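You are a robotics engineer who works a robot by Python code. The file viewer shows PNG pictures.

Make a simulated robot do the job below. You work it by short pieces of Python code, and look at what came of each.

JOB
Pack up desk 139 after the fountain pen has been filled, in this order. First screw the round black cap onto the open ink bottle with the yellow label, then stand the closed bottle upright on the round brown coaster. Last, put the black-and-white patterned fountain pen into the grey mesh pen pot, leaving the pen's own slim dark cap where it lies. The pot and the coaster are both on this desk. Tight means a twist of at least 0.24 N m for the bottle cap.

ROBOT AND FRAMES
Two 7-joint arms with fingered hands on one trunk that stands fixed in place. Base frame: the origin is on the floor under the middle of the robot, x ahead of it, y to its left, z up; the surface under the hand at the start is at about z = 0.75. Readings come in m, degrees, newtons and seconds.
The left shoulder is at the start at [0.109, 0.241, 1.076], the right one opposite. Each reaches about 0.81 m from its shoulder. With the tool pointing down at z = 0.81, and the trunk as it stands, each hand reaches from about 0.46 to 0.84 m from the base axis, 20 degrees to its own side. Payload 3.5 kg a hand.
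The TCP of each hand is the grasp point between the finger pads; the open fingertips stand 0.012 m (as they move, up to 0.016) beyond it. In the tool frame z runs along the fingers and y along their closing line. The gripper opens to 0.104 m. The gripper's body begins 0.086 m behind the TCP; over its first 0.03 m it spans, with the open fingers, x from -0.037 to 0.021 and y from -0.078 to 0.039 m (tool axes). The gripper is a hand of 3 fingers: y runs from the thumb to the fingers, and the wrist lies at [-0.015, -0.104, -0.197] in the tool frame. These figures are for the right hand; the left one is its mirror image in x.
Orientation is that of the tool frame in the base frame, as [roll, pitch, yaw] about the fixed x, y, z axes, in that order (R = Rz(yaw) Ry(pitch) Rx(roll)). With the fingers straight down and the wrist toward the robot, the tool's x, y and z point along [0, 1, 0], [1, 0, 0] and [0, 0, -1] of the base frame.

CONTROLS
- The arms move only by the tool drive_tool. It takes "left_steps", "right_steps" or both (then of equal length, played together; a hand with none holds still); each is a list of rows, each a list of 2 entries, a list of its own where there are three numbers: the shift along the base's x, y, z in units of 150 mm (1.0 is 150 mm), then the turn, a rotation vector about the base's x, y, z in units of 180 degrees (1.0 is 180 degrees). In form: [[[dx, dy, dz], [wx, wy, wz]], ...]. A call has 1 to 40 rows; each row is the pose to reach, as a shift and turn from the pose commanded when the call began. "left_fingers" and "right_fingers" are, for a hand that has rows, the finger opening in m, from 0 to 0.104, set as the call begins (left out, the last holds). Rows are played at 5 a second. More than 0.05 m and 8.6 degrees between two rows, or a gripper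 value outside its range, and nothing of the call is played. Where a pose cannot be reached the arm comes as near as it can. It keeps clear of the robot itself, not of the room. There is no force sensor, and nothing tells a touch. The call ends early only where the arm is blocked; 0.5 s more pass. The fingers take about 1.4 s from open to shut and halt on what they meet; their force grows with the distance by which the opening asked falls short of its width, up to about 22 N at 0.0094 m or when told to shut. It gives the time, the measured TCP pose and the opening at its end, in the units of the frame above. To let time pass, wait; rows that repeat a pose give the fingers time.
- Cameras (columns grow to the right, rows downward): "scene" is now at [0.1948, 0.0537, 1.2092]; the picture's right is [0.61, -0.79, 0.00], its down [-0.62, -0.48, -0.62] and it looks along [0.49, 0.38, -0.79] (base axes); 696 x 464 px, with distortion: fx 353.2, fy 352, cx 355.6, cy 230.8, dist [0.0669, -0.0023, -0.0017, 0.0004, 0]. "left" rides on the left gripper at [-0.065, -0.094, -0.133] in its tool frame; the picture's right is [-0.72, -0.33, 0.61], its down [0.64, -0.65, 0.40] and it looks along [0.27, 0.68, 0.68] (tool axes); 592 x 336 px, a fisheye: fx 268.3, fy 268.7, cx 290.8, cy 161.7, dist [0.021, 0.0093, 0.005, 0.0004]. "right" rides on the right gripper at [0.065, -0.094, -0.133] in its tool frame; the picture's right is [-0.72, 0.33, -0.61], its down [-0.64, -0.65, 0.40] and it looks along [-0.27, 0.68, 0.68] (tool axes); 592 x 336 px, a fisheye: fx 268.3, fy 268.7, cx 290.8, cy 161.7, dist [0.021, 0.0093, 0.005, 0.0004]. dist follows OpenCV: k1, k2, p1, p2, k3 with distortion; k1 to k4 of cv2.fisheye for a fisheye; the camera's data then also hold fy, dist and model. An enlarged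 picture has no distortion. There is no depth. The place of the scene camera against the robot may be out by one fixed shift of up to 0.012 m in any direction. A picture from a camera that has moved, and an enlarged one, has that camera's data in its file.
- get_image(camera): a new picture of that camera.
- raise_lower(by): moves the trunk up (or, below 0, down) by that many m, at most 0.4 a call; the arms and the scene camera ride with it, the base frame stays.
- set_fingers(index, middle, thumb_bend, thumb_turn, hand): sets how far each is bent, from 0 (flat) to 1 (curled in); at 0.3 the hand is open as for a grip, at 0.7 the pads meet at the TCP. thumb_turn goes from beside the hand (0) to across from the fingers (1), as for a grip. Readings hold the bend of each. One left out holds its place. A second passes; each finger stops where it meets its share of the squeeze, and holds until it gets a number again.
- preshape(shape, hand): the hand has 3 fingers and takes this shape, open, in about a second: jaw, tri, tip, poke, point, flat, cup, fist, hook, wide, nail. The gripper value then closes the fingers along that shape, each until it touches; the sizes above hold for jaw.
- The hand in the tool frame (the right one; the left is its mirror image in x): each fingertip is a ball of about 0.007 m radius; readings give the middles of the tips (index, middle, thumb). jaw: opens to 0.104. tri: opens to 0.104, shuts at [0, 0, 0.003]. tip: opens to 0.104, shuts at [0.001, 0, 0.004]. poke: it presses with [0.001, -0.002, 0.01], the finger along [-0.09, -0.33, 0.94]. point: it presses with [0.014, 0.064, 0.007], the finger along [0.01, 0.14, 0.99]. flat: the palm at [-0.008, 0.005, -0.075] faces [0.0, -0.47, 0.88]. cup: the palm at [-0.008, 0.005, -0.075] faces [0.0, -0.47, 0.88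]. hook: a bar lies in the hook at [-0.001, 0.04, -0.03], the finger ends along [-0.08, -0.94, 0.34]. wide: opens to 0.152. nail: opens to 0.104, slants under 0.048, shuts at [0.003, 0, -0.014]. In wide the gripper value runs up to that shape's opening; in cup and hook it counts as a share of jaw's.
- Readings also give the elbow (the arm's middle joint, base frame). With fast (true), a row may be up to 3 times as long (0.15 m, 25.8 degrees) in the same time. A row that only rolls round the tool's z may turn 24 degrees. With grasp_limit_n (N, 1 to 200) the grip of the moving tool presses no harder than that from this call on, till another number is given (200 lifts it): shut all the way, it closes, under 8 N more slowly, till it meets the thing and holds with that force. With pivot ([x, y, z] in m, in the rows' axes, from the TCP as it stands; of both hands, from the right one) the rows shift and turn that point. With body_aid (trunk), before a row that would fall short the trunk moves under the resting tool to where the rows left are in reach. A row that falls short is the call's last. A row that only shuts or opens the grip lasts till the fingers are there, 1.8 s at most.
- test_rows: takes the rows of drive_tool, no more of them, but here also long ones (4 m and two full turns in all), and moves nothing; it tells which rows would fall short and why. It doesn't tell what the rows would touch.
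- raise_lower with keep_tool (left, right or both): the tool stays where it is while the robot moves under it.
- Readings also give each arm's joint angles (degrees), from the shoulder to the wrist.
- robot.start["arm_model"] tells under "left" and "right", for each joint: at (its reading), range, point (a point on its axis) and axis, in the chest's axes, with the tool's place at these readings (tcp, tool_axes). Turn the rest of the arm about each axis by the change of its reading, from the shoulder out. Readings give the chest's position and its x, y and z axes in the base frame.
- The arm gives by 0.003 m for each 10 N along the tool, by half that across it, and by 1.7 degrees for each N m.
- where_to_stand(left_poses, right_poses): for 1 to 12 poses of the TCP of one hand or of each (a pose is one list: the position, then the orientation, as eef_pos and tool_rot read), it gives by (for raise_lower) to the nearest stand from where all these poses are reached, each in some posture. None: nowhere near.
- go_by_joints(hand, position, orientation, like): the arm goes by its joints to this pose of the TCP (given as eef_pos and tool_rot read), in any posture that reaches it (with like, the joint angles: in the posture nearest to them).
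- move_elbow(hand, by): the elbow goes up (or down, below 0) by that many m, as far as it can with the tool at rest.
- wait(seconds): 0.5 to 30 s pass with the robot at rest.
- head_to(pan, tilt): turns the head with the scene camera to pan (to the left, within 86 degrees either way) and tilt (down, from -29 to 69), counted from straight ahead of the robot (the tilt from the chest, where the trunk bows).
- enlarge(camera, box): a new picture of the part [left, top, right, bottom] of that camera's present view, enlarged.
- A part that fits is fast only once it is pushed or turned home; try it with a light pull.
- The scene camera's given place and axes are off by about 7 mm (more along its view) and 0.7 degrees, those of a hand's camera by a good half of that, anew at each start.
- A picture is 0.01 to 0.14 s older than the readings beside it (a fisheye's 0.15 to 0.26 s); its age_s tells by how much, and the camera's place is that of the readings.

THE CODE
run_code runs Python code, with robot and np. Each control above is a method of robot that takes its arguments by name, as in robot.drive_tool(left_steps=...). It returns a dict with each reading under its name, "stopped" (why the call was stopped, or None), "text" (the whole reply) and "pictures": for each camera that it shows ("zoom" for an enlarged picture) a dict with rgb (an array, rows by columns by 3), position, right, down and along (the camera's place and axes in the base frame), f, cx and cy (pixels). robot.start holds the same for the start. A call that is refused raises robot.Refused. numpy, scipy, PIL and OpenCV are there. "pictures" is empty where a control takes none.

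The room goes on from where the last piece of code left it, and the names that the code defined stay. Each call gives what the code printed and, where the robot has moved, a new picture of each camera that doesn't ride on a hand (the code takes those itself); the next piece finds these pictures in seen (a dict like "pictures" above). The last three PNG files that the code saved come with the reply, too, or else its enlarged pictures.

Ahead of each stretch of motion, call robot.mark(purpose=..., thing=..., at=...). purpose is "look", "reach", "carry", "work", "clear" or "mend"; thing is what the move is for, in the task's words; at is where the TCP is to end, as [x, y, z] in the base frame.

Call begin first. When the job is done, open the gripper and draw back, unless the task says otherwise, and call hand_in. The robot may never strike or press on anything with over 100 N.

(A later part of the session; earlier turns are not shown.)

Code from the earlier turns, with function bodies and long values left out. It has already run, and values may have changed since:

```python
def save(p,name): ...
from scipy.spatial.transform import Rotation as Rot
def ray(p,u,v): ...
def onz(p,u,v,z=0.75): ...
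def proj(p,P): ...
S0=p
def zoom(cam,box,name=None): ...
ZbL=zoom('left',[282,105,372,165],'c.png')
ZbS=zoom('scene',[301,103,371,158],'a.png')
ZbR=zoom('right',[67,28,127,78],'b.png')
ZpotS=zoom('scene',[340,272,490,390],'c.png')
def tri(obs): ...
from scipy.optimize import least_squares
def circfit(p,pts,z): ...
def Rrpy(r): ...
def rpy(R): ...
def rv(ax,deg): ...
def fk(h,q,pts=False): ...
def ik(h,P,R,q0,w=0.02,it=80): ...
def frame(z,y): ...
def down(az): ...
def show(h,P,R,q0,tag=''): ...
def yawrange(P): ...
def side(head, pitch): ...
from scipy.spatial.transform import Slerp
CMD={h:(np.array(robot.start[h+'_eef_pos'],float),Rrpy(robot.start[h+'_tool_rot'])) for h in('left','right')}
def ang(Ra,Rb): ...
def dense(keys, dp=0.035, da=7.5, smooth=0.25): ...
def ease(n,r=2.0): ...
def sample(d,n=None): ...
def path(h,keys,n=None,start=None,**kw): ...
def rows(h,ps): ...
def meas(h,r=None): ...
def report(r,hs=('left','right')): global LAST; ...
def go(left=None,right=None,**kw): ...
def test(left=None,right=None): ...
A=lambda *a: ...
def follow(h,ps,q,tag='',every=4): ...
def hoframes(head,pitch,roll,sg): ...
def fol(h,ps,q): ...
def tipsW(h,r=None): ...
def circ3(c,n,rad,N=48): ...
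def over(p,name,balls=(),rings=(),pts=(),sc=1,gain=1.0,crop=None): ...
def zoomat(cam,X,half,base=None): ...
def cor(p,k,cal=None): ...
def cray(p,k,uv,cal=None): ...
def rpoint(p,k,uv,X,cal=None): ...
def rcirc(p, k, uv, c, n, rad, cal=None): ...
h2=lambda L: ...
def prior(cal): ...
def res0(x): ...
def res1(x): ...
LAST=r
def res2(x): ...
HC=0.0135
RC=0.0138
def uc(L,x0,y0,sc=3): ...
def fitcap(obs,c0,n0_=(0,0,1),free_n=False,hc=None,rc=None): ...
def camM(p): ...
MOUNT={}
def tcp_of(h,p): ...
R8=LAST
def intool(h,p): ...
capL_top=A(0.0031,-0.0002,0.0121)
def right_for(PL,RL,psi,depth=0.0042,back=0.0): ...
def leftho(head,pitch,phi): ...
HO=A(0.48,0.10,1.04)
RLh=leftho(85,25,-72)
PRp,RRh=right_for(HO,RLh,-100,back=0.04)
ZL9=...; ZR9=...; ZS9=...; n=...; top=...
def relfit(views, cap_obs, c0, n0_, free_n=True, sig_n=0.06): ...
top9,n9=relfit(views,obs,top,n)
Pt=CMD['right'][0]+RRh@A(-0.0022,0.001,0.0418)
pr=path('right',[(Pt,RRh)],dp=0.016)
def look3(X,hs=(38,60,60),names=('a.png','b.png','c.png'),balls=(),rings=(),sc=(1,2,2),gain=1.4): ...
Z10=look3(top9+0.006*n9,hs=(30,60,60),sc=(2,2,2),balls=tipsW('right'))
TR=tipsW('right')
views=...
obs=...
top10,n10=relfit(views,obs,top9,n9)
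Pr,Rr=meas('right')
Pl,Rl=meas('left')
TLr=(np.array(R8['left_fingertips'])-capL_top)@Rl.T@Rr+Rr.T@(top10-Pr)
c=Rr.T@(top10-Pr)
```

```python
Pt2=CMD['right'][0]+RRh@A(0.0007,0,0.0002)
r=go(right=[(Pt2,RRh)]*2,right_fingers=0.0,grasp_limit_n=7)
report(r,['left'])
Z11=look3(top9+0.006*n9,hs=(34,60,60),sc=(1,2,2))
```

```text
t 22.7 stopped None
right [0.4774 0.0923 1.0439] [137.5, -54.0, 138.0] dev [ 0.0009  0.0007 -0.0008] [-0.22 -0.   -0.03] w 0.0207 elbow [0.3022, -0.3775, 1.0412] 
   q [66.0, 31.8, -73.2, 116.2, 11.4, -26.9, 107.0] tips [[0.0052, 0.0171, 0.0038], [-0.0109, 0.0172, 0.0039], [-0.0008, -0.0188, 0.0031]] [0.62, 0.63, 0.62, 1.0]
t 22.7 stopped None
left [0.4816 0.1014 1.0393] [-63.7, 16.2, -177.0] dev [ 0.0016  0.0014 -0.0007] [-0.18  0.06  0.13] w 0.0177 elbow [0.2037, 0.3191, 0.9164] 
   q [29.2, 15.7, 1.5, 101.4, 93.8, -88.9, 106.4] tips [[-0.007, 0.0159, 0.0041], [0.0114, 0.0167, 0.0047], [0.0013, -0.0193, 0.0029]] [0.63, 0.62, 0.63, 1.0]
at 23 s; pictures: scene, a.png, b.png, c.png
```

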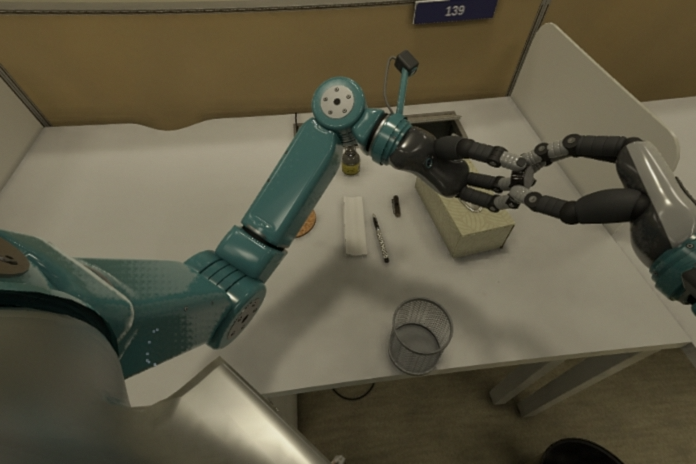

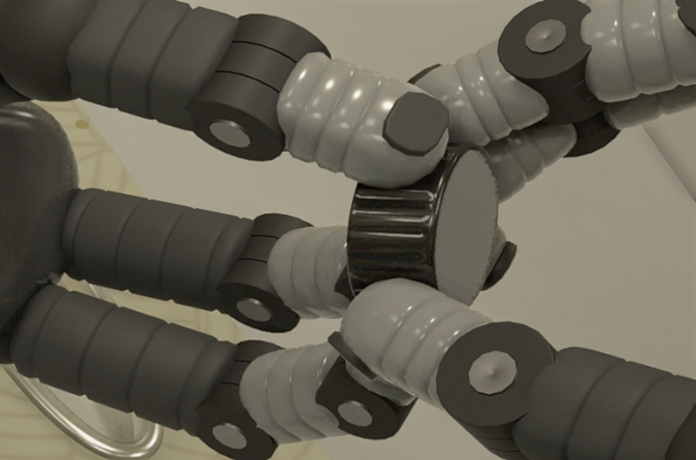

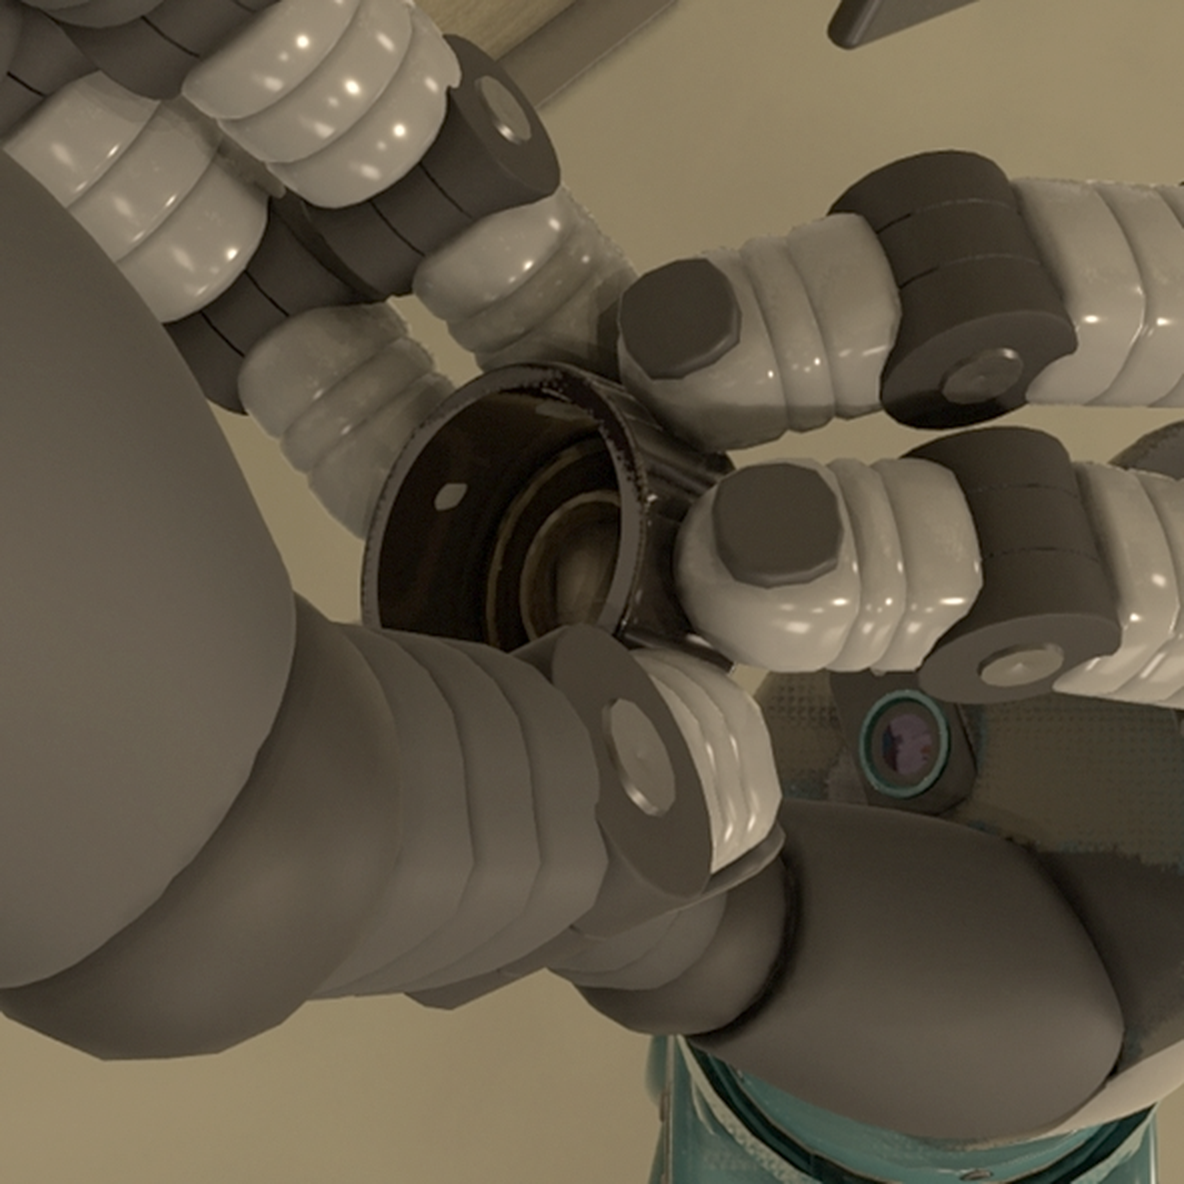

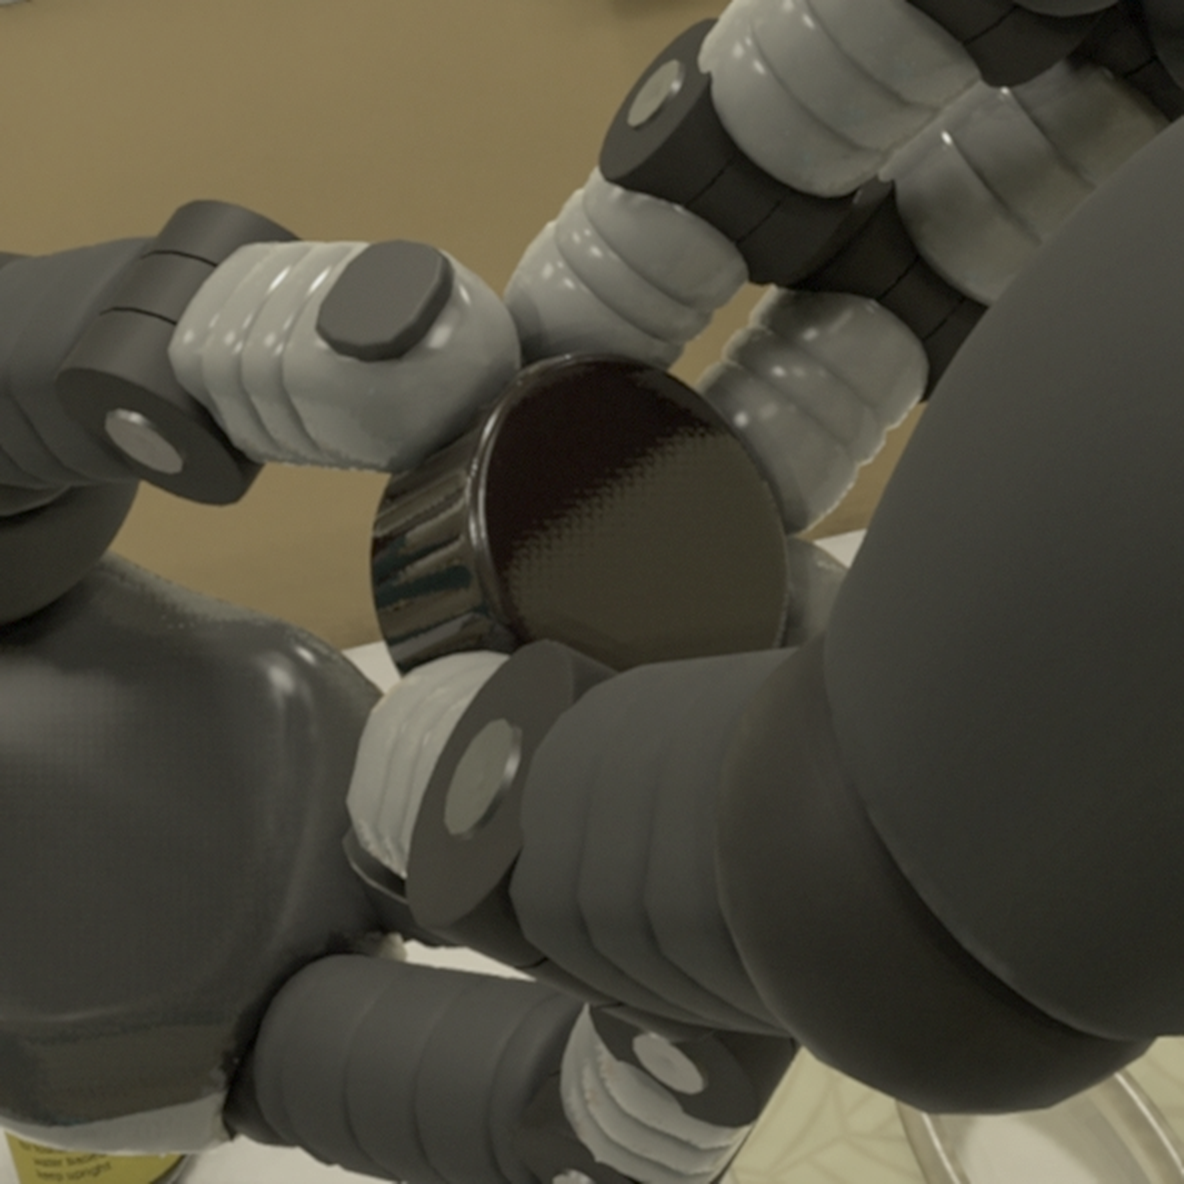

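```python
robot.mark(purpose='clear',thing='round black cap (left hand lets go)',at=(HO-0.035*RLh[:,2]).round(4).tolist())
pl=[CMD['left']]*2+path('left',[(HO-0.035*RLh[:,2],RLh)],dp=0.018)
r=go(left=pl,left_fingers=0.075)
report(r,['right']); R12=LAST
Pr,Rr=meas('right')
Z12=look3(Pr+0.006*Rr[:,2],hs=(30,50,55),sc=(2,2,2),balls=tipsW('right'))
```

```text
t 25.5 stopped None
left [0.4829 0.1316 1.025 ] [-63.7, 16.2, -177.0] dev [ 0.0001 -0.     -0.0002] [-0.18  0.06  0.13] w 0.0749 elbow [0.1953, 0.3369, 0.9191] 
   q [28.5, 18.2, 4.1, 97.2, 96.7, -91.2, 101.8] tips [[-0.0067, 0.0441, 0.0039], [0.0111, 0.0443, 0.0042], [0.0001, -0.0454, 0.003]] [0.41, 0.41, 0.42, 0.99]
t 25.5 stopped None
right [0.4774 0.0924 1.0437] [137.5, -54.0, 138.1] dev [ 0.0009  0.0008 -0.001 ] [-0.22 -0.    0.07] w 0.0226 elbow [0.3022, -0.3775, 1.0412] 
   q [66.0, 31.8, -73.2, 116.2, 11.4, -26.9, 106.9] tips [[0.0064, 0.0161, 0.0041], [-0.011, 0.016, 0.003], [-0.0008, -0.0188, 0.0031]] [0.63, 0.63, 0.61, 1.0]
at 26 s; pictures: scene, a.png, b.png, c.png
```

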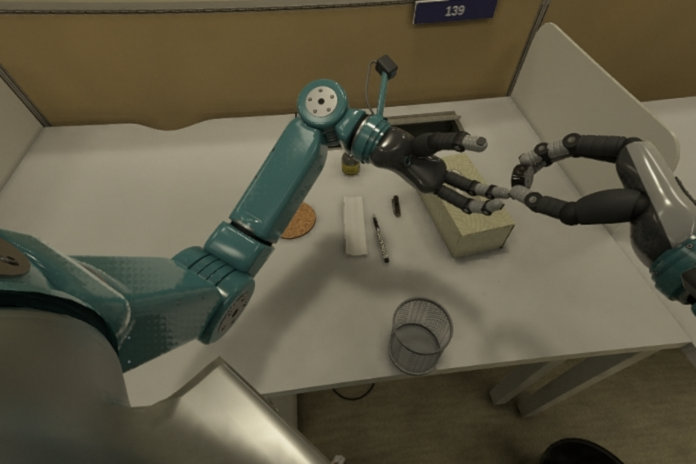

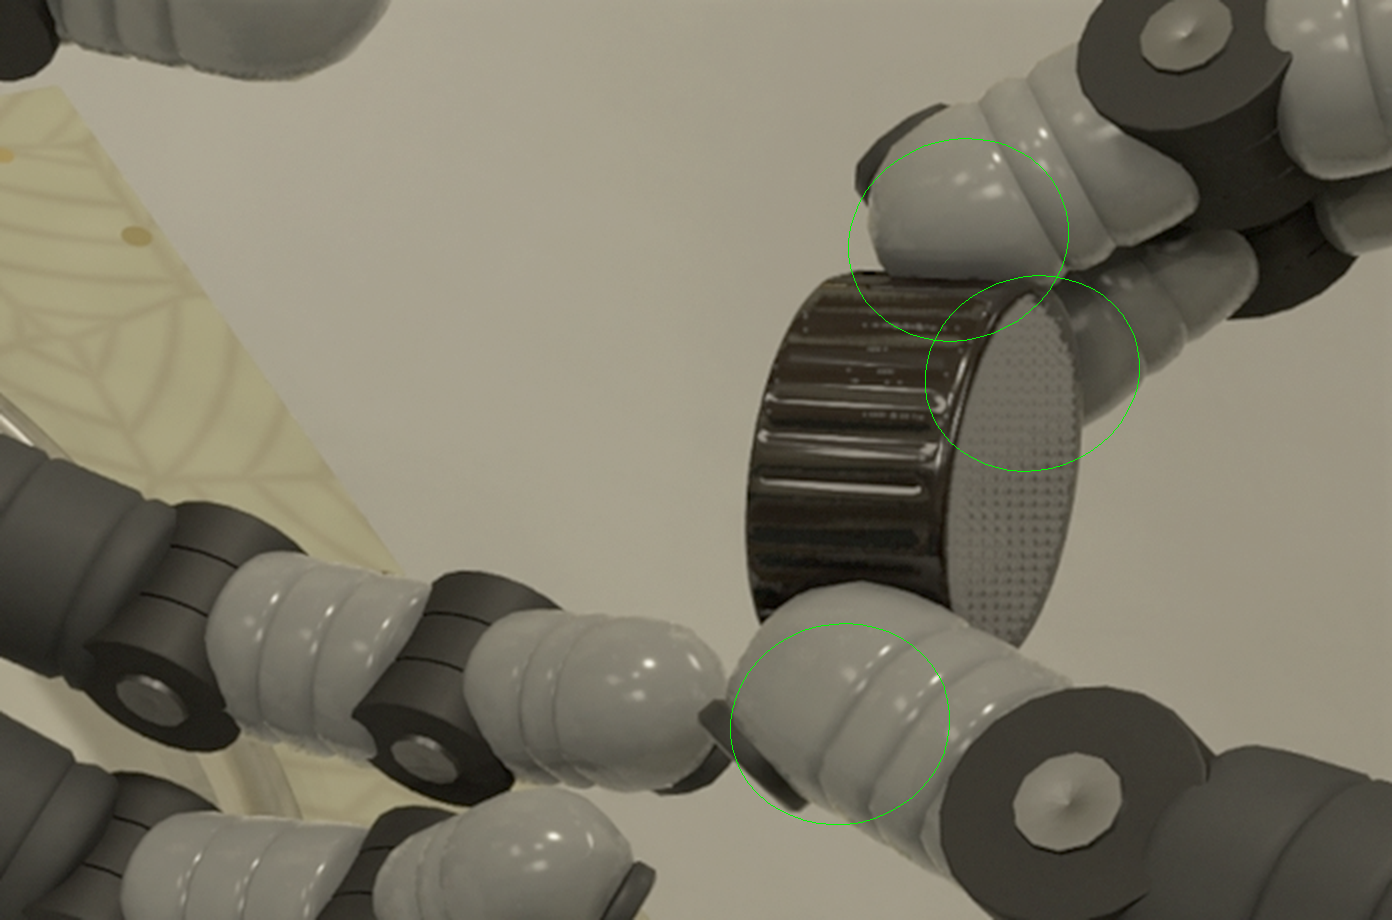

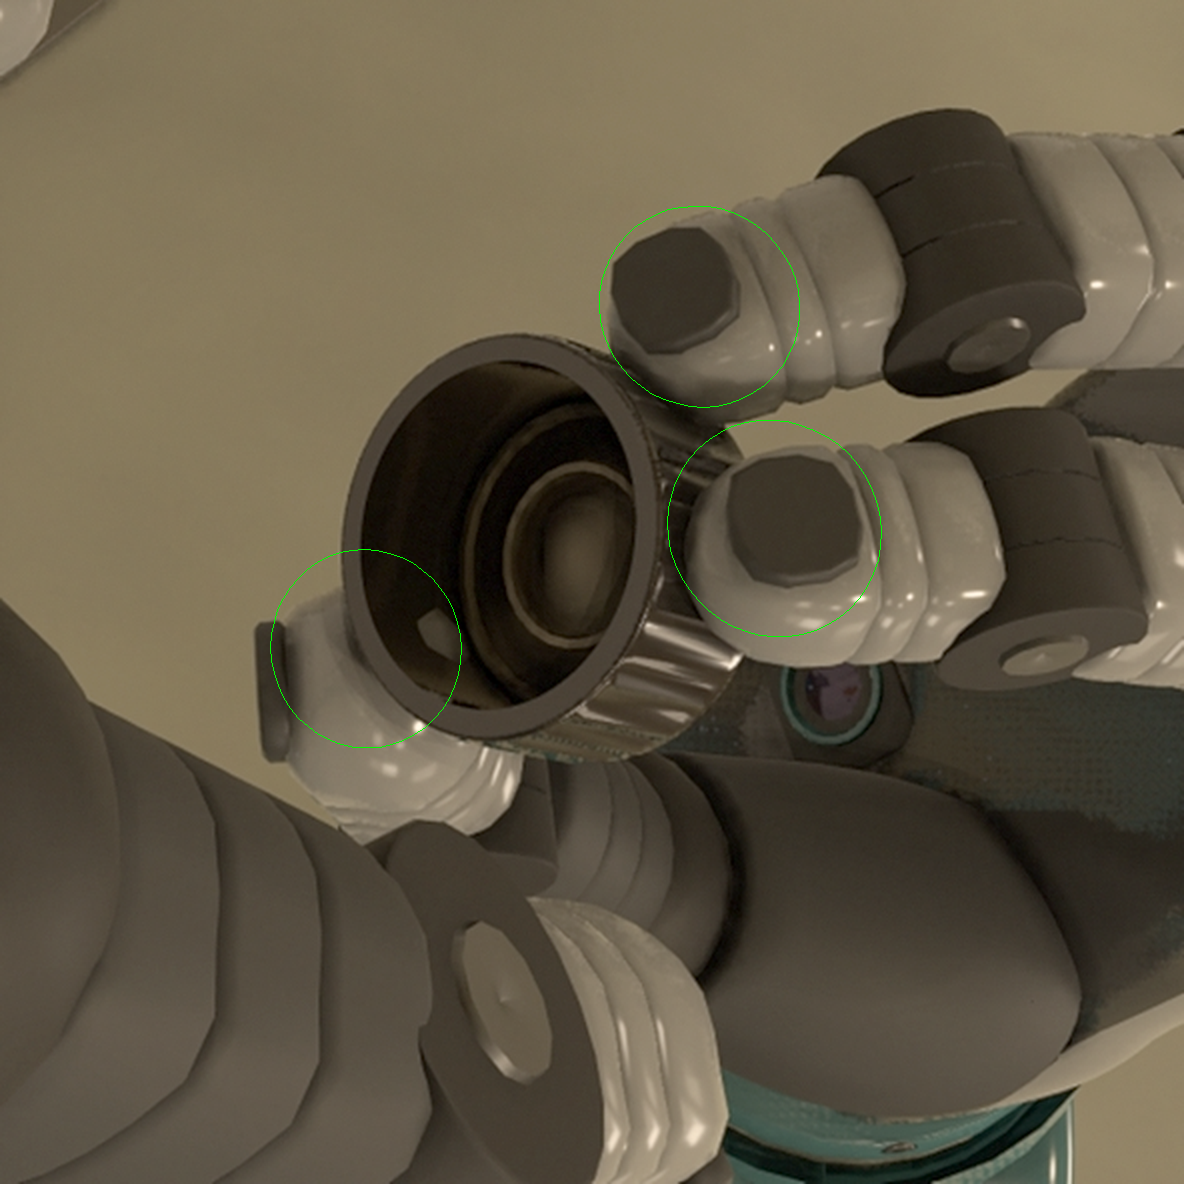

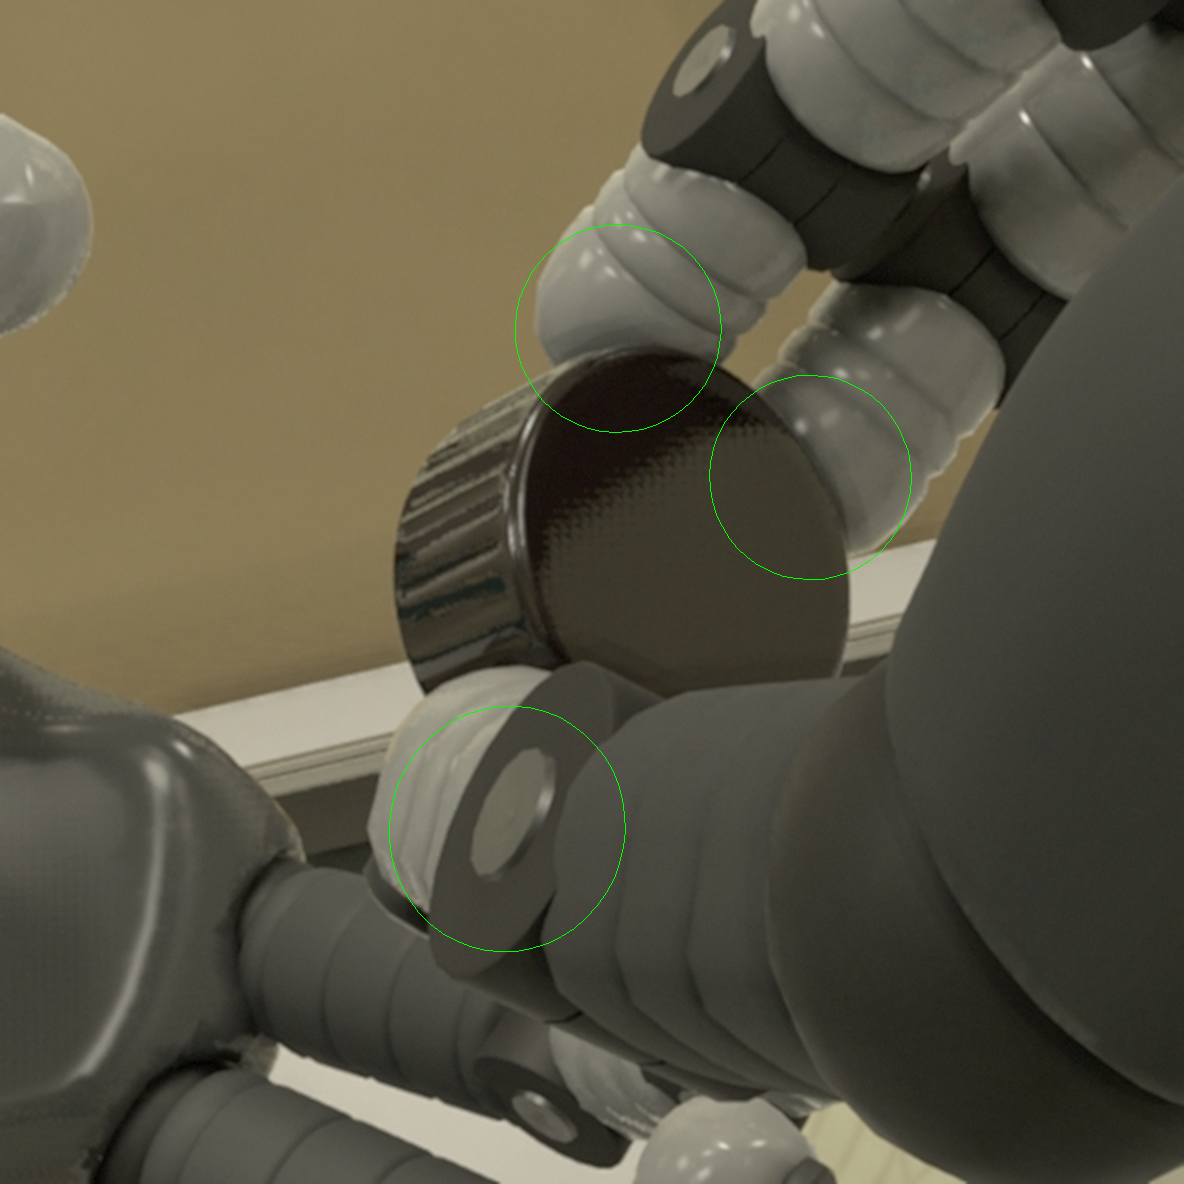

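```python
TR=tipsW('right')
views=[(Z12['S'],'S',[(h2([(968,215)])[0],TR[0]),(h2([(843,698)])[0],TR[2])]),
 (Z12['L'],'L',[(h2([(795,555)])[0],TR[0]),(h2([(706,318)])[0],TR[1]),(h2([(378,700)])[0],TR[2])]),
 (Z12['R'],'R',[(h2([(634,315)])[0],TR[0]),(h2([(830,460)])[0],TR[1])])]
obs=[(h2([(830,282),(790,330),(760,410),(746,500),(748,570),(758,620)]),h2([(1040,280),(1070,315),(1082,400),(1073,510),(1048,595),(1020,645),(940,520),(945,430),(975,340)])),
 (h2([(342,545),(355,465),(395,390),(450,346),(510,333),(570,349),(620,392),(652,455),(660,530),(645,615),(605,685),(555,727),(495,740),(430,723),(375,670),(350,610)]),h2([(735,665),(705,712),(660,748),(610,761)])),
 (h2([(430,448),(403,505),(393,575),(402,640),(422,690)]),h2([(590,356),(645,346),(705,360),(770,402),(820,470),(846,550),(849,620),(840,670),(512,470),(510,560),(535,640)]))]
top12,n12=relfit(views,obs,top10,n10,sig_n=0.1)
print('top in right tool',Rr.T@(top12-Pr),'axis',Rr.T@n12)
for k,(rim,base) in zip('SLR',obs):
    a,b,e=fitcap([(Z12[k],k,rim,base)],top12,n12,free_n=True); print(k,Rr.T@(a-Pr),Rr.T@b,e)
capR_top=Rr.T@(top12-Pr); nR=Rr.T@n12
# bottle geometry
def botfit():
    return [circfit(cor(p_,k),pts,0.7505)[0] for p_,k,pts in((ZbS,'S',[(262,345),(285,376),(315,387),(350,390),(390,383),(420,365),(435,340)]),(ZbL,'L',[(372,303),(381,325),(375,355),(355,381),(325,397),(300,399)]),(ZbR,'R',[(258,376),(280,402),(320,421),(360,428),(395,422),(412,408)]))]
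print(botfit())
B=A(0.627,0.451,0.748)
rings=[(B+A(0,0,h),[0,0,1],rr) for h,rr in((0.002,0.0205),(0.01,0.021),(0.02,0.021),(0.03,0.021),(0.04,0.0205),(0.052,0.0128),(0.065,0.011))]
over(cor(ZbS,'S'),'a.png',rings=rings,gain=1.4,sc=2)
```

```text
cost 10.0 shifts [[0.0012, 0.0001, 0.0016], [-0.001, 0.0005, 0.0016], [0.0009, -0.0005, 0.0009]]
top in right tool [-0.002  -0.0002 -0.0022] axis [ 0.0126 -0.0246  0.9996]
S [-0.0034  0.003  -0.0019] [ 0.0033 -0.0167  0.9999] 0.12
L [-0.0005 -0.0003 -0.0028] [ 0.0392 -0.0427  0.9983] 0.13
R [-0.0023  0.0014 -0.0021] [0.023  0.0063 0.9997] 0.1
[array([0.6278, 0.4508, 0.0209]), array([0.629 , 0.4496, 0.0208]), array([0.6279, 0.451 , 0.0215])]
at 26 s; pictures: a.png
```

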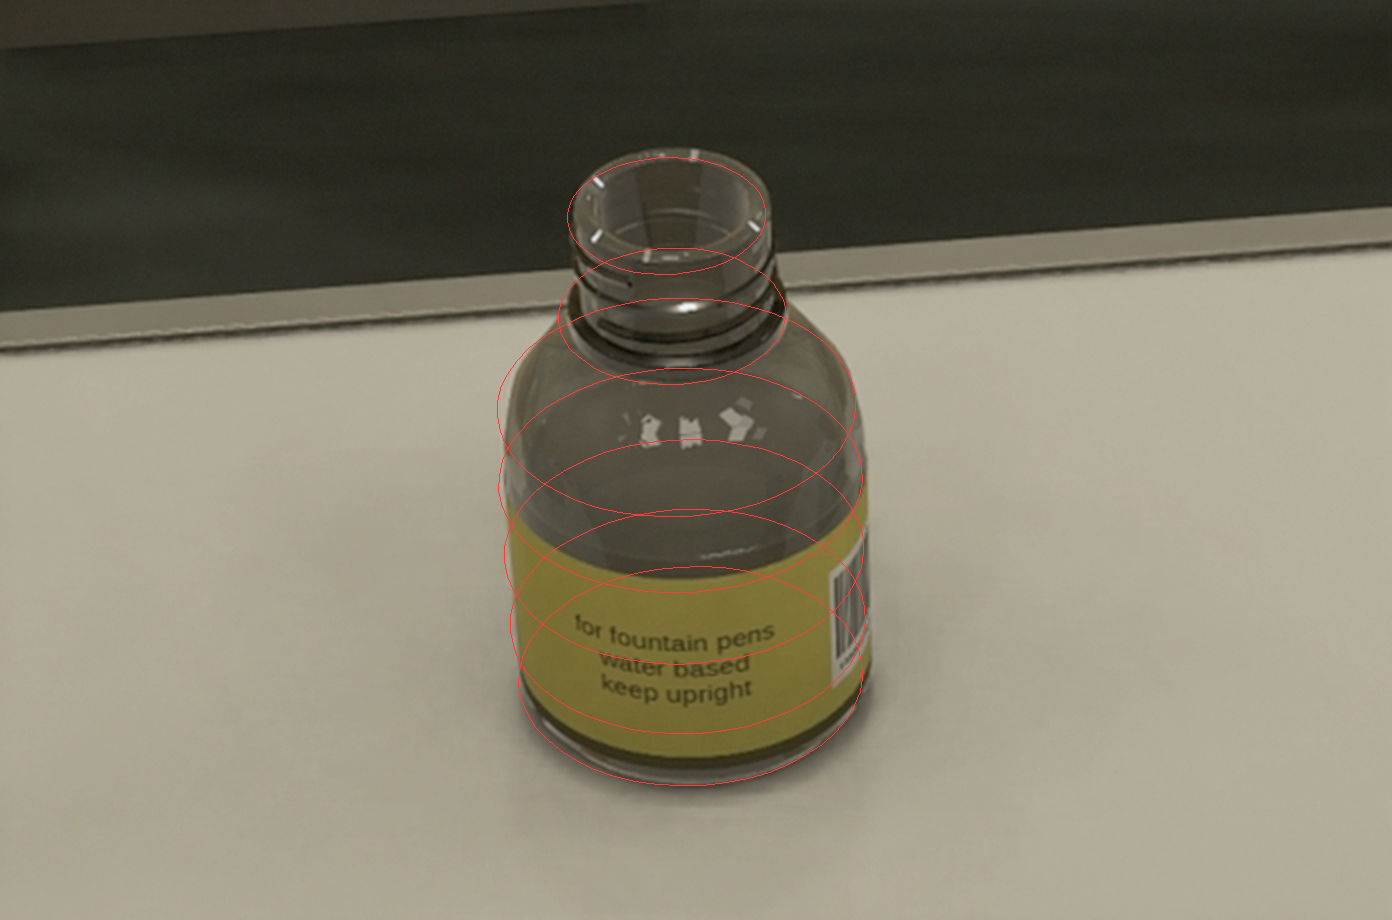

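```python
ZT=0.748
potrim=[(199,172),(222,97),(275,56),(335,46),(410,66),(470,120),(496,200),(482,268),(430,316),(360,333),(280,312),(220,250)]
potbot=[(186,310),(200,360),(240,403),(290,426),(340,430),(395,408),(430,365)]
pS=cor(ZpotS,'S')
print('pot base',circfit(pS,potbot,ZT+0.001))
for z in (0.84,0.845,0.85,0.855): print(z,circfit(pS,potrim,z))
cS=cor(S0,'S')
print('box base',[onz(cS,*uv,ZT).round(3) for uv in((456,240),(410,162),(512,229))])
for z in (0.82,0.83,0.84): print(z,[onz(cS,*uv,z).round(3) for uv in((463,212),(414,131),(527,199))])
qRn=np.array(LAST['right_joint angles']);qLn=np.array(LAST['left_joint angles'])
def yawrange(P):
    q0=fol('right',path('right',[(A(*P),down(60))],n=8),qRn)[0]; out=[]
    for sg in (1,-1):
        q=q0;last=None
        for az in range(60,60+sg*200,sg*10):
            q,ep,er,el,mg=ik('right',np.array(P),down(az),q,it=24)
            if ep>0.001 or er>0.5 or mg<2: break
            last=az
        out.append(last)
    return out
for P in ((0.475,0.155),(0.485,0.12),(0.49,0.09),(0.50,0.06),(0.50,0.02),(0.45,0.2)): print(P,yawrange([*P,0.812]))
```

```text
pot base (array([0.3634, 0.1135, 0.0424]), np.float64(0.0005797643858467191))
0.84 (array([0.3638, 0.1143, 0.0422]), np.float64(0.0009252098959614471))
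0.845 (array([0.3615, 0.1136, 0.0416]), np.float64(0.0009125713660834839))
0.85 (array([0.3592, 0.1129, 0.0411]), np.float64(0.0008999328361424322))
0.855 (array([0.3569, 0.1122, 0.0405]), np.float64(0.0008872943061344202))
box base [array([0.561, 0.145, 0.748]), array([0.674, 0.304, 0.748]), array([0.636, 0.084, 0.748])]
0.82 [array([0.554, 0.148, 0.82 ]), array([0.671, 0.305, 0.82 ]), array([0.633, 0.087, 0.82 ])]
0.83 [array([0.545, 0.146, 0.83 ]), array([0.659, 0.299, 0.83 ]), array([0.622, 0.087, 0.83 ])]
0.84 [array([0.535, 0.144, 0.84 ]), array([0.647, 0.292, 0.84 ]), array([0.611, 0.086, 0.84 ])]
(0.475, 0.155) [110, -10]
(0.485, 0.12) [120, -30]
(0.49, 0.09) [120, -40]
(0.5, 0.06) [60, -60]
(0.5, 0.02) [60, -80]
(0.45, 0.2) [100, 10]
at 26 s; pictures: none, as the robot has not moved
```

```python
BOT=A(0.628,0.4505,ZT); SP=A(0.475,0.125,ZT); PIT=22; GH=0.024
Rb=side(-35,PIT); Pb=BOT+A(0,0,GH); Pbp=Pb-0.06*Rb[:,2]+A(0,0,0.008)
for hd in (-85,-95):
    Rs=side(hd,PIT)
    kl=[(Pbp,Rb),(Pb,Rb),(Pb+A(0,0,0.04),Rb),(SP+A(0,0,GH+0.03),Rs),(SP+A(0,0,GH),Rs)]
    kr=[(SP+A(0,0,0.18),down(112))]*5+[(SP+A(0,0,0.066),down(112))]+[(SP+A(0,0,0.064),down(a)) for a in range(100,-41,-10)]
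    print(hd); t=test(kl,kr)
    q=qLn
    for k0,k1 in zip([CMD['left']]+kl[:-1],kl):
        q,e,m,el,_=fol('left',path('left',[k1],n=8,start=k0),q); print('  ',q.round(0),round(e,4),round(m),el.round(2))
```

```text
-85
right hand would fall short: row 21 (row 21: joint 2 at its end (1 is at the shoulder); short by 0.0 m and 5.0 degrees; the last pose is in reach with the trunk moved by -0.05 m; with body_aid the robot looks for a place from which the rows are in reach)
left fingertips at the last pose, as now bent (base frame): [[0.52, 0.123, 0.777], [0.519, 0.13, 0.76], [0.431, 0.119, 0.771]]
right fingertips at the last pose, as now bent (base frame): [[0.492, 0.12, 0.809], [0.481, 0.107, 0.81], [0.461, 0.138, 0.81]]
   [ 14.  24.  22.  71.  77. -26.  14.] 0.0 47 [0.13 0.37 0.91]
   [ 25.  19.  19.  57.  84. -23.  -1.] 0.0 42 [0.18 0.35 0.91]
   [ 21.  21.  18.  68.  66. -24.  22.] 0.0 44 [0.16 0.36 0.91]
   [  3.  16.  -4.  97.  79. -44.   7.] 0.0 39 [0.08 0.32 0.89]
   [  4.  15.  -4.  90.  84. -43.  -2.] 0.0 38 [0.08 0.32 0.88]
-95
right hand would fall short: row 21 (row 21: joint 2 at its end (1 is at the shoulder); short by 0.0 m and 5.0 degrees; the last pose is in reach with the trunk moved by -0.05 m; with body_aid the robot looks for a place from which the rows are in reach)
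left fingertips at the last pose, as now bent (base frame): [[0.519, 0.115, 0.777], [0.519, 0.122, 0.76], [0.431, 0.127, 0.771]]
right fingertips at the last pose, as now bent (base frame): [[0.492, 0.12, 0.809], [0.481, 0.107, 0.81], [0.461, 0.138, 0.81]]
   [ 14.  24.  22.  71.  77. -26.  14.] 0.0 47 [0.13 0.37 0.91]
   [ 25.  19.  19.  57.  84. -23.  -1.] 0.0 42 [0.18 0.35 0.91]
   [ 21.  21.  18.  68.  66. -24.  22.] 0.0 44 [0.16 0.36 0.91]
   [ 10.  18.  -5.  90.  87. -54.  -1.] 0.0 41 [0.11 0.33 0.89]
   [ 11.  17.  -5.  83.  90. -54.  -8.] 0.0 40 [0.11 0.32 0.89]
at 26 s; pictures: scene
```

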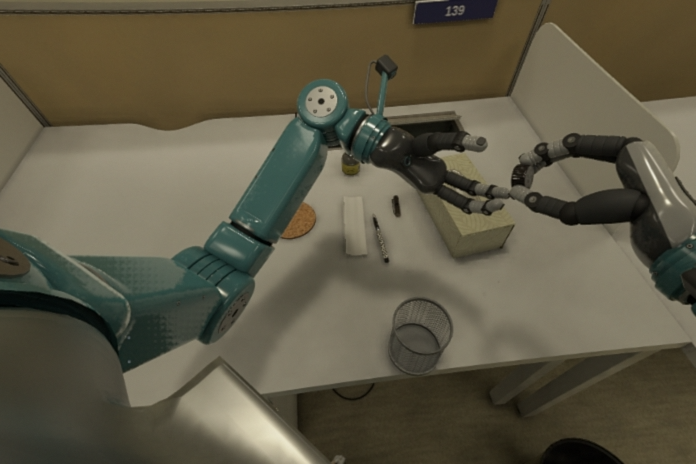

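```python
def capframe(az):
    # right tool orientation that makes the cap's axis point straight down
    R=down(az); n=R@nR; ax=np.cross(n,[0,0,-1]); return Rot.from_rotvec(ax/np.linalg.norm(ax)*np.arcsin(np.linalg.norm(ax))).as_matrix()@R
nR=A(0.018,-0.018,1.0); nR/=np.linalg.norm(nR); capR_top=A(-0.002,0.0003,-0.0022)
Pl,Rl=CMD['left']
mid=Slerp([0,1],Rot.from_matrix([Rl,Rb]))(0.8).as_matrix()
pl=path('left',[(A(0.535,0.44,0.875),mid),(Pbp,Rb)],dp=0.035,da=7.5)
pr=[CMD['right']]*3+path('right',[(SP+A(0,0,0.17),capframe(110))],dp=0.03,da=8)
print(len(pl),len(pr))
t=test(pl,pr)
if 'every row is in reach' in t['text']:
    robot.mark(purpose='reach',thing='ink bottle with the yellow label',at=Pb.round(4).tolist())
    r=go(left=pl,right=pr,left_fingers=0.072)
    R13=LAST
    BR=lambda B,n=A(0,0,1):[(B+h*n,n,rr) for h,rr in((0.002,0.0205),(0.032,0.021),(0.066,0.011))]
    Z13=look3(BOT+A(-0.01,0.007,0.035),hs=(36,85,40),sc=(1,1,1),balls=tipsW('left'),rings=BR(BOT))
```

```text
16 18
every row is in reach
left fingertips at the last pose, as now bent (base frame): [[0.614, 0.515, 0.807], [0.608, 0.519, 0.791], [0.56, 0.444, 0.801]]
right fingertips at the last pose, as now bent (base frame): [[0.465, 0.139, 0.915], [0.481, 0.144, 0.916], [0.482, 0.108, 0.915]]
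t 30.3 stopped None
left [0.5821 0.4843 0.8032] [-179.5, 68.0, 145.4] dev [-0.0003  0.0019  0.0007] [-0.15  0.11 -0.06] w 0.0725 elbow [0.1333, 0.3597, 0.9049] 
   q [15.6, 21.0, 25.9, 70.9, 74.2, -29.5, 13.0] tips [[-0.0056, 0.0427, 0.0036], [0.0103, 0.0433, 0.0035], [0.0003, -0.0437, 0.0025]] [0.43, 0.42, 0.42, 0.99]
right [0.4762 0.1242 0.9196] [178.9, 1.2, -160.1] dev [ 0.0012 -0.0008  0.0016] [ 0.12 -0.14 -0.09] w 0.0224 elbow [0.3681, -0.1859, 1.2182] 
   q [109.1, -6.3, -123.6, 62.3, -22.0, 46.2, 105.5] tips [[0.0062, 0.0165, 0.0028], [-0.011, 0.016, 0.003], [-0.0008, -0.0188, 0.0031]] [0.64, 0.63, 0.61, 1.0]
at 30 s; pictures: scene, a.png, b.png, c.png
```

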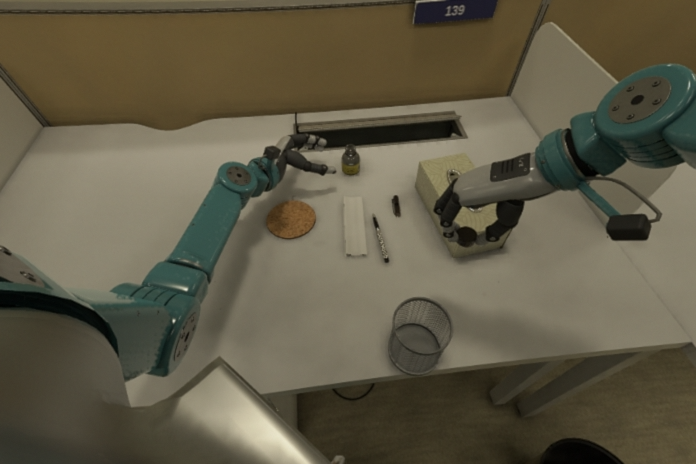

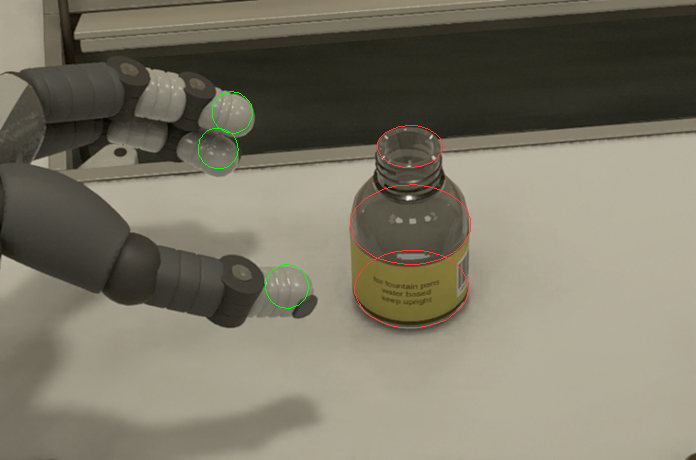

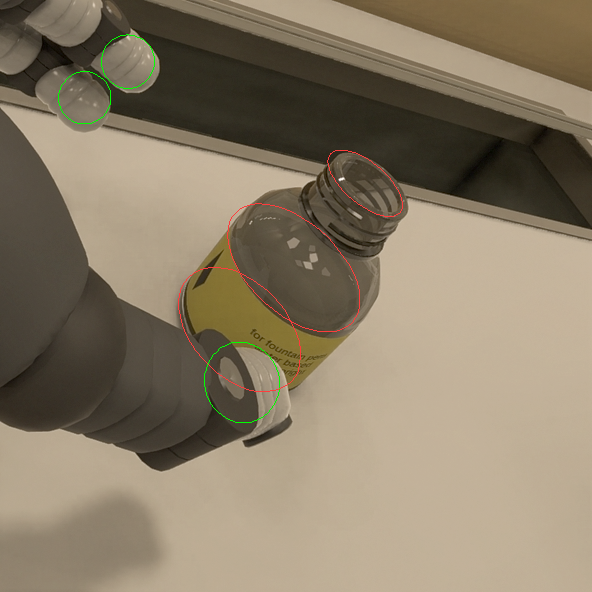

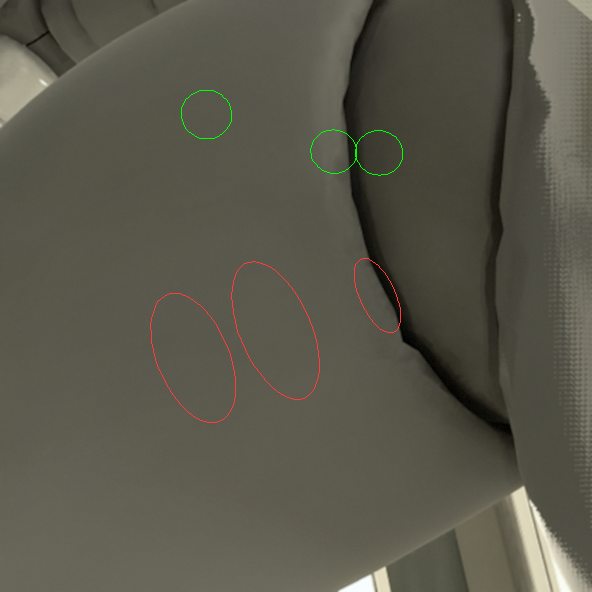

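```python
kr=[(SP+A(0,0,0.066),down(110))]+[(SP+A(0,0,0.064),down(a)) for a in range(100,-41,-10)]
t=test(None,kr)
kr=[(SP+A(0,0,0.066),down(110))]+[(SP+A(0,0,0.064),down(a)) for a in range(120,181,10)]
t=test(None,kr)
qRn=np.array(LAST['right_joint angles'])
q=follow('right',path('right',[(SP+A(0,0,0.066),down(110)),(SP+A(0,0,0.064),down(-20))],smooth=0),qRn,'R',every=2)
```

```text
right hand would fall short: row 7, 8, 9, 10, 11, 12, 13, 14, 15, 16 (row 7: joint 5, 7 at its end (1 is at the shoulder); short by 0.002 m and 3.0 degrees; the last pose is in reach with the trunk moved by -0.05 m; with body_aid the robot looks for a place from which the rows are in reach)
right fingertips at the last pose, as now bent (base frame): [[0.492, 0.12, 0.81], [0.481, 0.107, 0.81], [0.461, 0.138, 0.81]]
right hand would fall short: row 4, 5, 6, 7, 8 (row 4: joint 2 at its end (1 is at the shoulder); short by 0.002 m and 11.0 degrees; the last pose is in reach with the trunk moved by -0.25 m; with body_aid the robot looks for a place from which the rows are in reach)
right fingertips at the last pose, as now bent (base frame): [[0.46, 0.119, 0.81], [0.46, 0.136, 0.81], [0.495, 0.125, 0.81]]
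R 0 [0.475 0.125 0.904] [ 107.   -7. -123.   61.  -24.   46.  105.] err 0.0000 0.0 elbow [ 0.37 -0.18  1.2 ] mg 16
R 2 [0.475 0.125 0.838] [  97.   -9. -123.   53.  -29.   46.  103.] err 0.0000 0.0 elbow [ 0.37 -0.17  1.15] mg 14
R 4 [0.475 0.125 0.814] [  96.   -8. -125.   58.  -32.   36.  113.] err 0.0000 0.0 elbow [ 0.37 -0.18  1.15] mg 15
R 6 [0.475 0.125 0.814] [ 102.   -8. -133.   69.  -33.   19.  133.] err 0.0000 0.0 elbow [ 0.37 -0.18  1.17] mg 14
R 8 [0.475 0.125 0.813] [ 110.  -15. -145.   76.  -25.    4.  149.] err 0.0000 0.0 elbow [ 0.36 -0.15  1.21] mg 2
R 10 [0.475 0.125 0.813] [ 111.  -15. -143.   82.   48.  -13.   89.] err 0.0000 0.0 elbow [ 0.36 -0.14  1.22] mg 4
R 12 [0.475 0.125 0.813] [ 106.  -12. -134.   84.   50.  -31.   91.] err 0.0000 0.0 elbow [ 0.36 -0.16  1.2 ] mg 11
R 14 [0.475 0.125 0.813] [ 101.  -11. -127.   84.   50.  -48.   98.] err 0.0000 0.0 elbow [ 0.37 -0.16  1.17] mg 12
R 16 [0.475 0.125 0.812] [  96.  -13. -121.   81.   50.  -62.  105.] err 0.0000 0.0 elbow [ 0.36 -0.15  1.15] mg 10
R 18 [0.475 0.125 0.812] [  91.  -16. -116.   75.   51.  -74.  111.] err 0.0000 0.0 elbow [ 0.35 -0.13  1.13] mg 7
R 20 [0.475 0.125 0.812] [  87.  -19. -112.   68.   51.  -83.  116.] err 0.0000 0.0 elbow [ 0.34 -0.12  1.11] mg 4
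R 21 [0.475 0.125 0.812] [  86.  -20. -111.   66.   50.  -85.  117.] err 0.0000 0.0 elbow [ 0.34 -0.11  1.11] mg 3
at 30 s; pictures: scene
```

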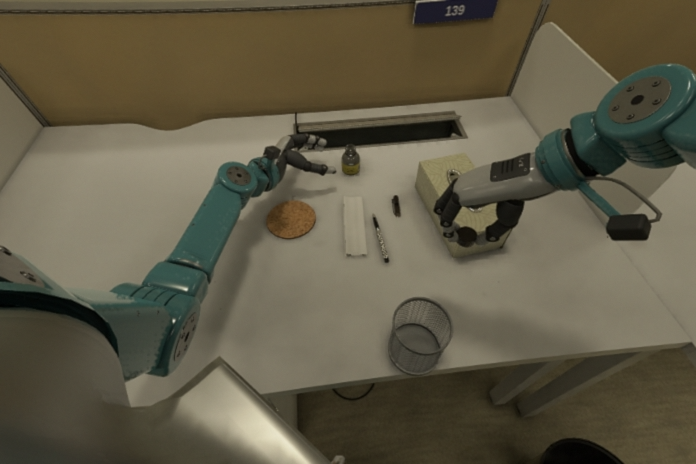

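```python
Ph=SP+A(0,0,0.165); Rh=capframe(112)
for seed in ([95,-12,-85,58,100,-68,-40],[105,-8,-110,62,130,-55,-55]):
    qt,ep,er,el,mg=ik('right',Ph,Rh,seed); print(qt.round(1),ep,er,el)
    for s_ in np.linspace(0,1,6):
        P,R,J=fk('right',qRn*(1-s_)+qt*s_,True); print('  ',P.round(3),'z',R[:,2].round(2),'cam',(P+R@MOUNT['right'][0]).round(2),'wrist',J[5][0].round(2))
    q=follow('right',path('right',[(SP+A(0,0,0.066),down(112)),(SP+A(0,0,0.064),down(-20))],smooth=0,start=(Ph,Rh)),qt,'R',every=4)
```

```text
[ 81.4  -3.  -74.6  59.8  97.5 -71.4 -56.6] 7.850462293418876e-17 3.0031874504336115e-14 [ 0.3621 -0.1973  1.0963]
   [0.475 0.124 0.918] z [ 0.01  0.03 -1.  ] cam [0.44 0.01 1.05] wrist [0.52 0.03 1.11]
   [0.522 0.23  0.989] z [ 0.26  0.51 -0.82] cam [0.45 0.07 1.03] wrist [0.51 0.04 1.11]
   [0.602 0.235 1.025] z [ 0.56  0.47 -0.68] cam [0.48 0.11 1.03] wrist [0.51 0.05 1.11]
   [0.634 0.186 0.984] z [ 0.58  0.17 -0.8 ] cam [0.49 0.1  1.02] wrist [0.51 0.05 1.11]
   [0.58  0.144 0.922] z [ 0.32 -0.02 -0.95] cam [0.46 0.06 1.02] wrist [0.52 0.04 1.11]
   [0.475 0.125 0.913] z [ 0.01  0.02 -1.  ] cam [0.45 0.01 1.04] wrist [0.53 0.03 1.11]
R 0 [0.475 0.125 0.9  ] [ 80.  -3. -75.  59.  97. -71. -58.] err 0.0000 0.0 elbow [ 0.36 -0.2   1.09] mg 20
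R 4 [0.475 0.125 0.814] [ 72.  -3. -79.  56.  90. -60. -54.] err 0.0000 0.0 elbow [ 0.34 -0.19  1.05] mg 20
R 8 [0.475 0.125 0.813] [ 72.   4. -85.  75.  66. -49.  -4.] err 0.0000 0.0 elbow [ 0.34 -0.23  1.04] mg 27
R 12 [0.475 0.125 0.813] [ 67.   3. -84.  84.  36. -60.  40.] err 0.0000 0.0 elbow [ 0.33 -0.23  1.02] mg 26
R 16 [0.475 0.125 0.813] [ 63.  -4. -82.  82.  19. -79.  68.] err 0.0000 0.0 elbow [ 0.32 -0.19  1.01] mg 19
R 20 [0.475 0.125 0.812] [ 61. -14. -80.  71.  12. -95.  89.] err 0.0000 0.0 elbow [ 0.3  -0.14  1.01] mg 9
R 22 [0.475 0.125 0.812] [ 60. -18. -79.  66.  11. -98.  95.] err 0.0000 0.0 elbow [ 0.3  -0.12  1.01] mg 5
[ 83.   -2.6 -77.5  59.8 100.4 -69.7 -56.9] 2.0014830212433605e-16 2.6563758866500502e-14 [ 0.3641 -0.199   1.1028]
   [0.475 0.124 0.918] z [ 0.01  0.03 -1.  ] cam [0.44 0.01 1.05] wrist [0.52 0.03 1.11]
   [0.522 0.227 0.988] z [ 0.25  0.51 -0.82] cam [0.45 0.07 1.03] wrist [0.51 0.04 1.11]
   [0.602 0.232 1.023] z [ 0.55  0.47 -0.69] cam [0.48 0.11 1.03] wrist [0.51 0.05 1.11]
   [0.634 0.184 0.982] z [ 0.58  0.17 -0.8 ] cam [0.49 0.1  1.02] wrist [0.51 0.05 1.11]
   [0.58  0.143 0.922] z [ 0.33 -0.02 -0.95] cam [0.46 0.06 1.02] wrist [0.52 0.04 1.11]
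   [0.475 0.125 0.913] z [ 0.01  0.02 -1.  ] cam [0.45 0.01 1.04] wrist [0.53 0.03 1.11]
R 0 [0.475 0.125 0.9  ] [ 82.  -3. -78.  59. 100. -69. -58.] err 0.0000 0.0 elbow [ 0.36 -0.2   1.1 ] mg 20
R 4 [0.475 0.125 0.814] [ 73.  -3. -82.  56.  93. -59. -54.] err 0.0000 0.0 elbow [ 0.35 -0.2   1.05] mg 20
R 8 [0.475 0.125 0.813] [ 74.   4. -88.  75.  68. -47.  -3.] err 0.0000 0.0 elbow [ 0.35 -0.23  1.05] mg 27
R 12 [0.475 0.125 0.813] [ 70.   3. -87.  84.  37. -59.  42.] err 0.0000 0.0 elbow [ 0.34 -0.23  1.03] mg 26
R 16 [0.475 0.125 0.813] [ 65.  -4. -84.  82.  21. -78.  70.] err 0.0000 0.0 elbow [ 0.32 -0.19  1.01] mg 19
R 20 [0.475 0.125 0.812] [ 62. -14. -82.  71.  14. -95.  91.] err 0.0000 0.0 elbow [ 0.31 -0.14  1.01] mg 9
R 22 [0.475 0.125 0.812] [ 62. -17. -81.  66.  13. -98.  96.] err 0.0000 0.0 elbow [ 0.3  -0.12  1.01] mg 6
at 30 s; pictures: none, as the robot has not moved
```

```python
robot.mark(purpose='carry',thing='round black cap',at=Ph.round(4).tolist())
r=robot.go_by_joints(hand='right',position=Ph.tolist(),orientation=rpy(Rh).tolist(),like=[84,-3,-79,60,101,-69,-57])
CMD['right']=(Ph,Rh); report(r,['right'])
kr=[(SP+A(0,0,0.066),down(112))]+[(SP+A(0,0,0.064),down(a)) for a in range(100,-41,-10)]
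t=test(None,kr)
kr=[(SP+A(0,0,0.066),down(112))]+[(SP+A(0,0,0.064),down(a)) for a in range(120,161,5)]
t=test(None,kr)
ZRc=zoomat('right',meas('right')[0]+A(0,0,-0.006),55); over(cor(intool('right',ZRc),'R'),'c.png',rings=[(capR_top+0.0007*nR,nR,RC),(capR_top+HC*nR,nR,RC)],gain=1.4)
```

```text
Traceback (most recent call last):
  File "code44", line 3, in <module>
    r=robot.go_by_joints(hand='right',position=Ph.tolist(),orientation=rpy(Rh).tolist(),like=[84,-3,-79,60,101,-69,-57])
Refused: it found no way there; nothing moved
at 30 s; pictures: scene
```

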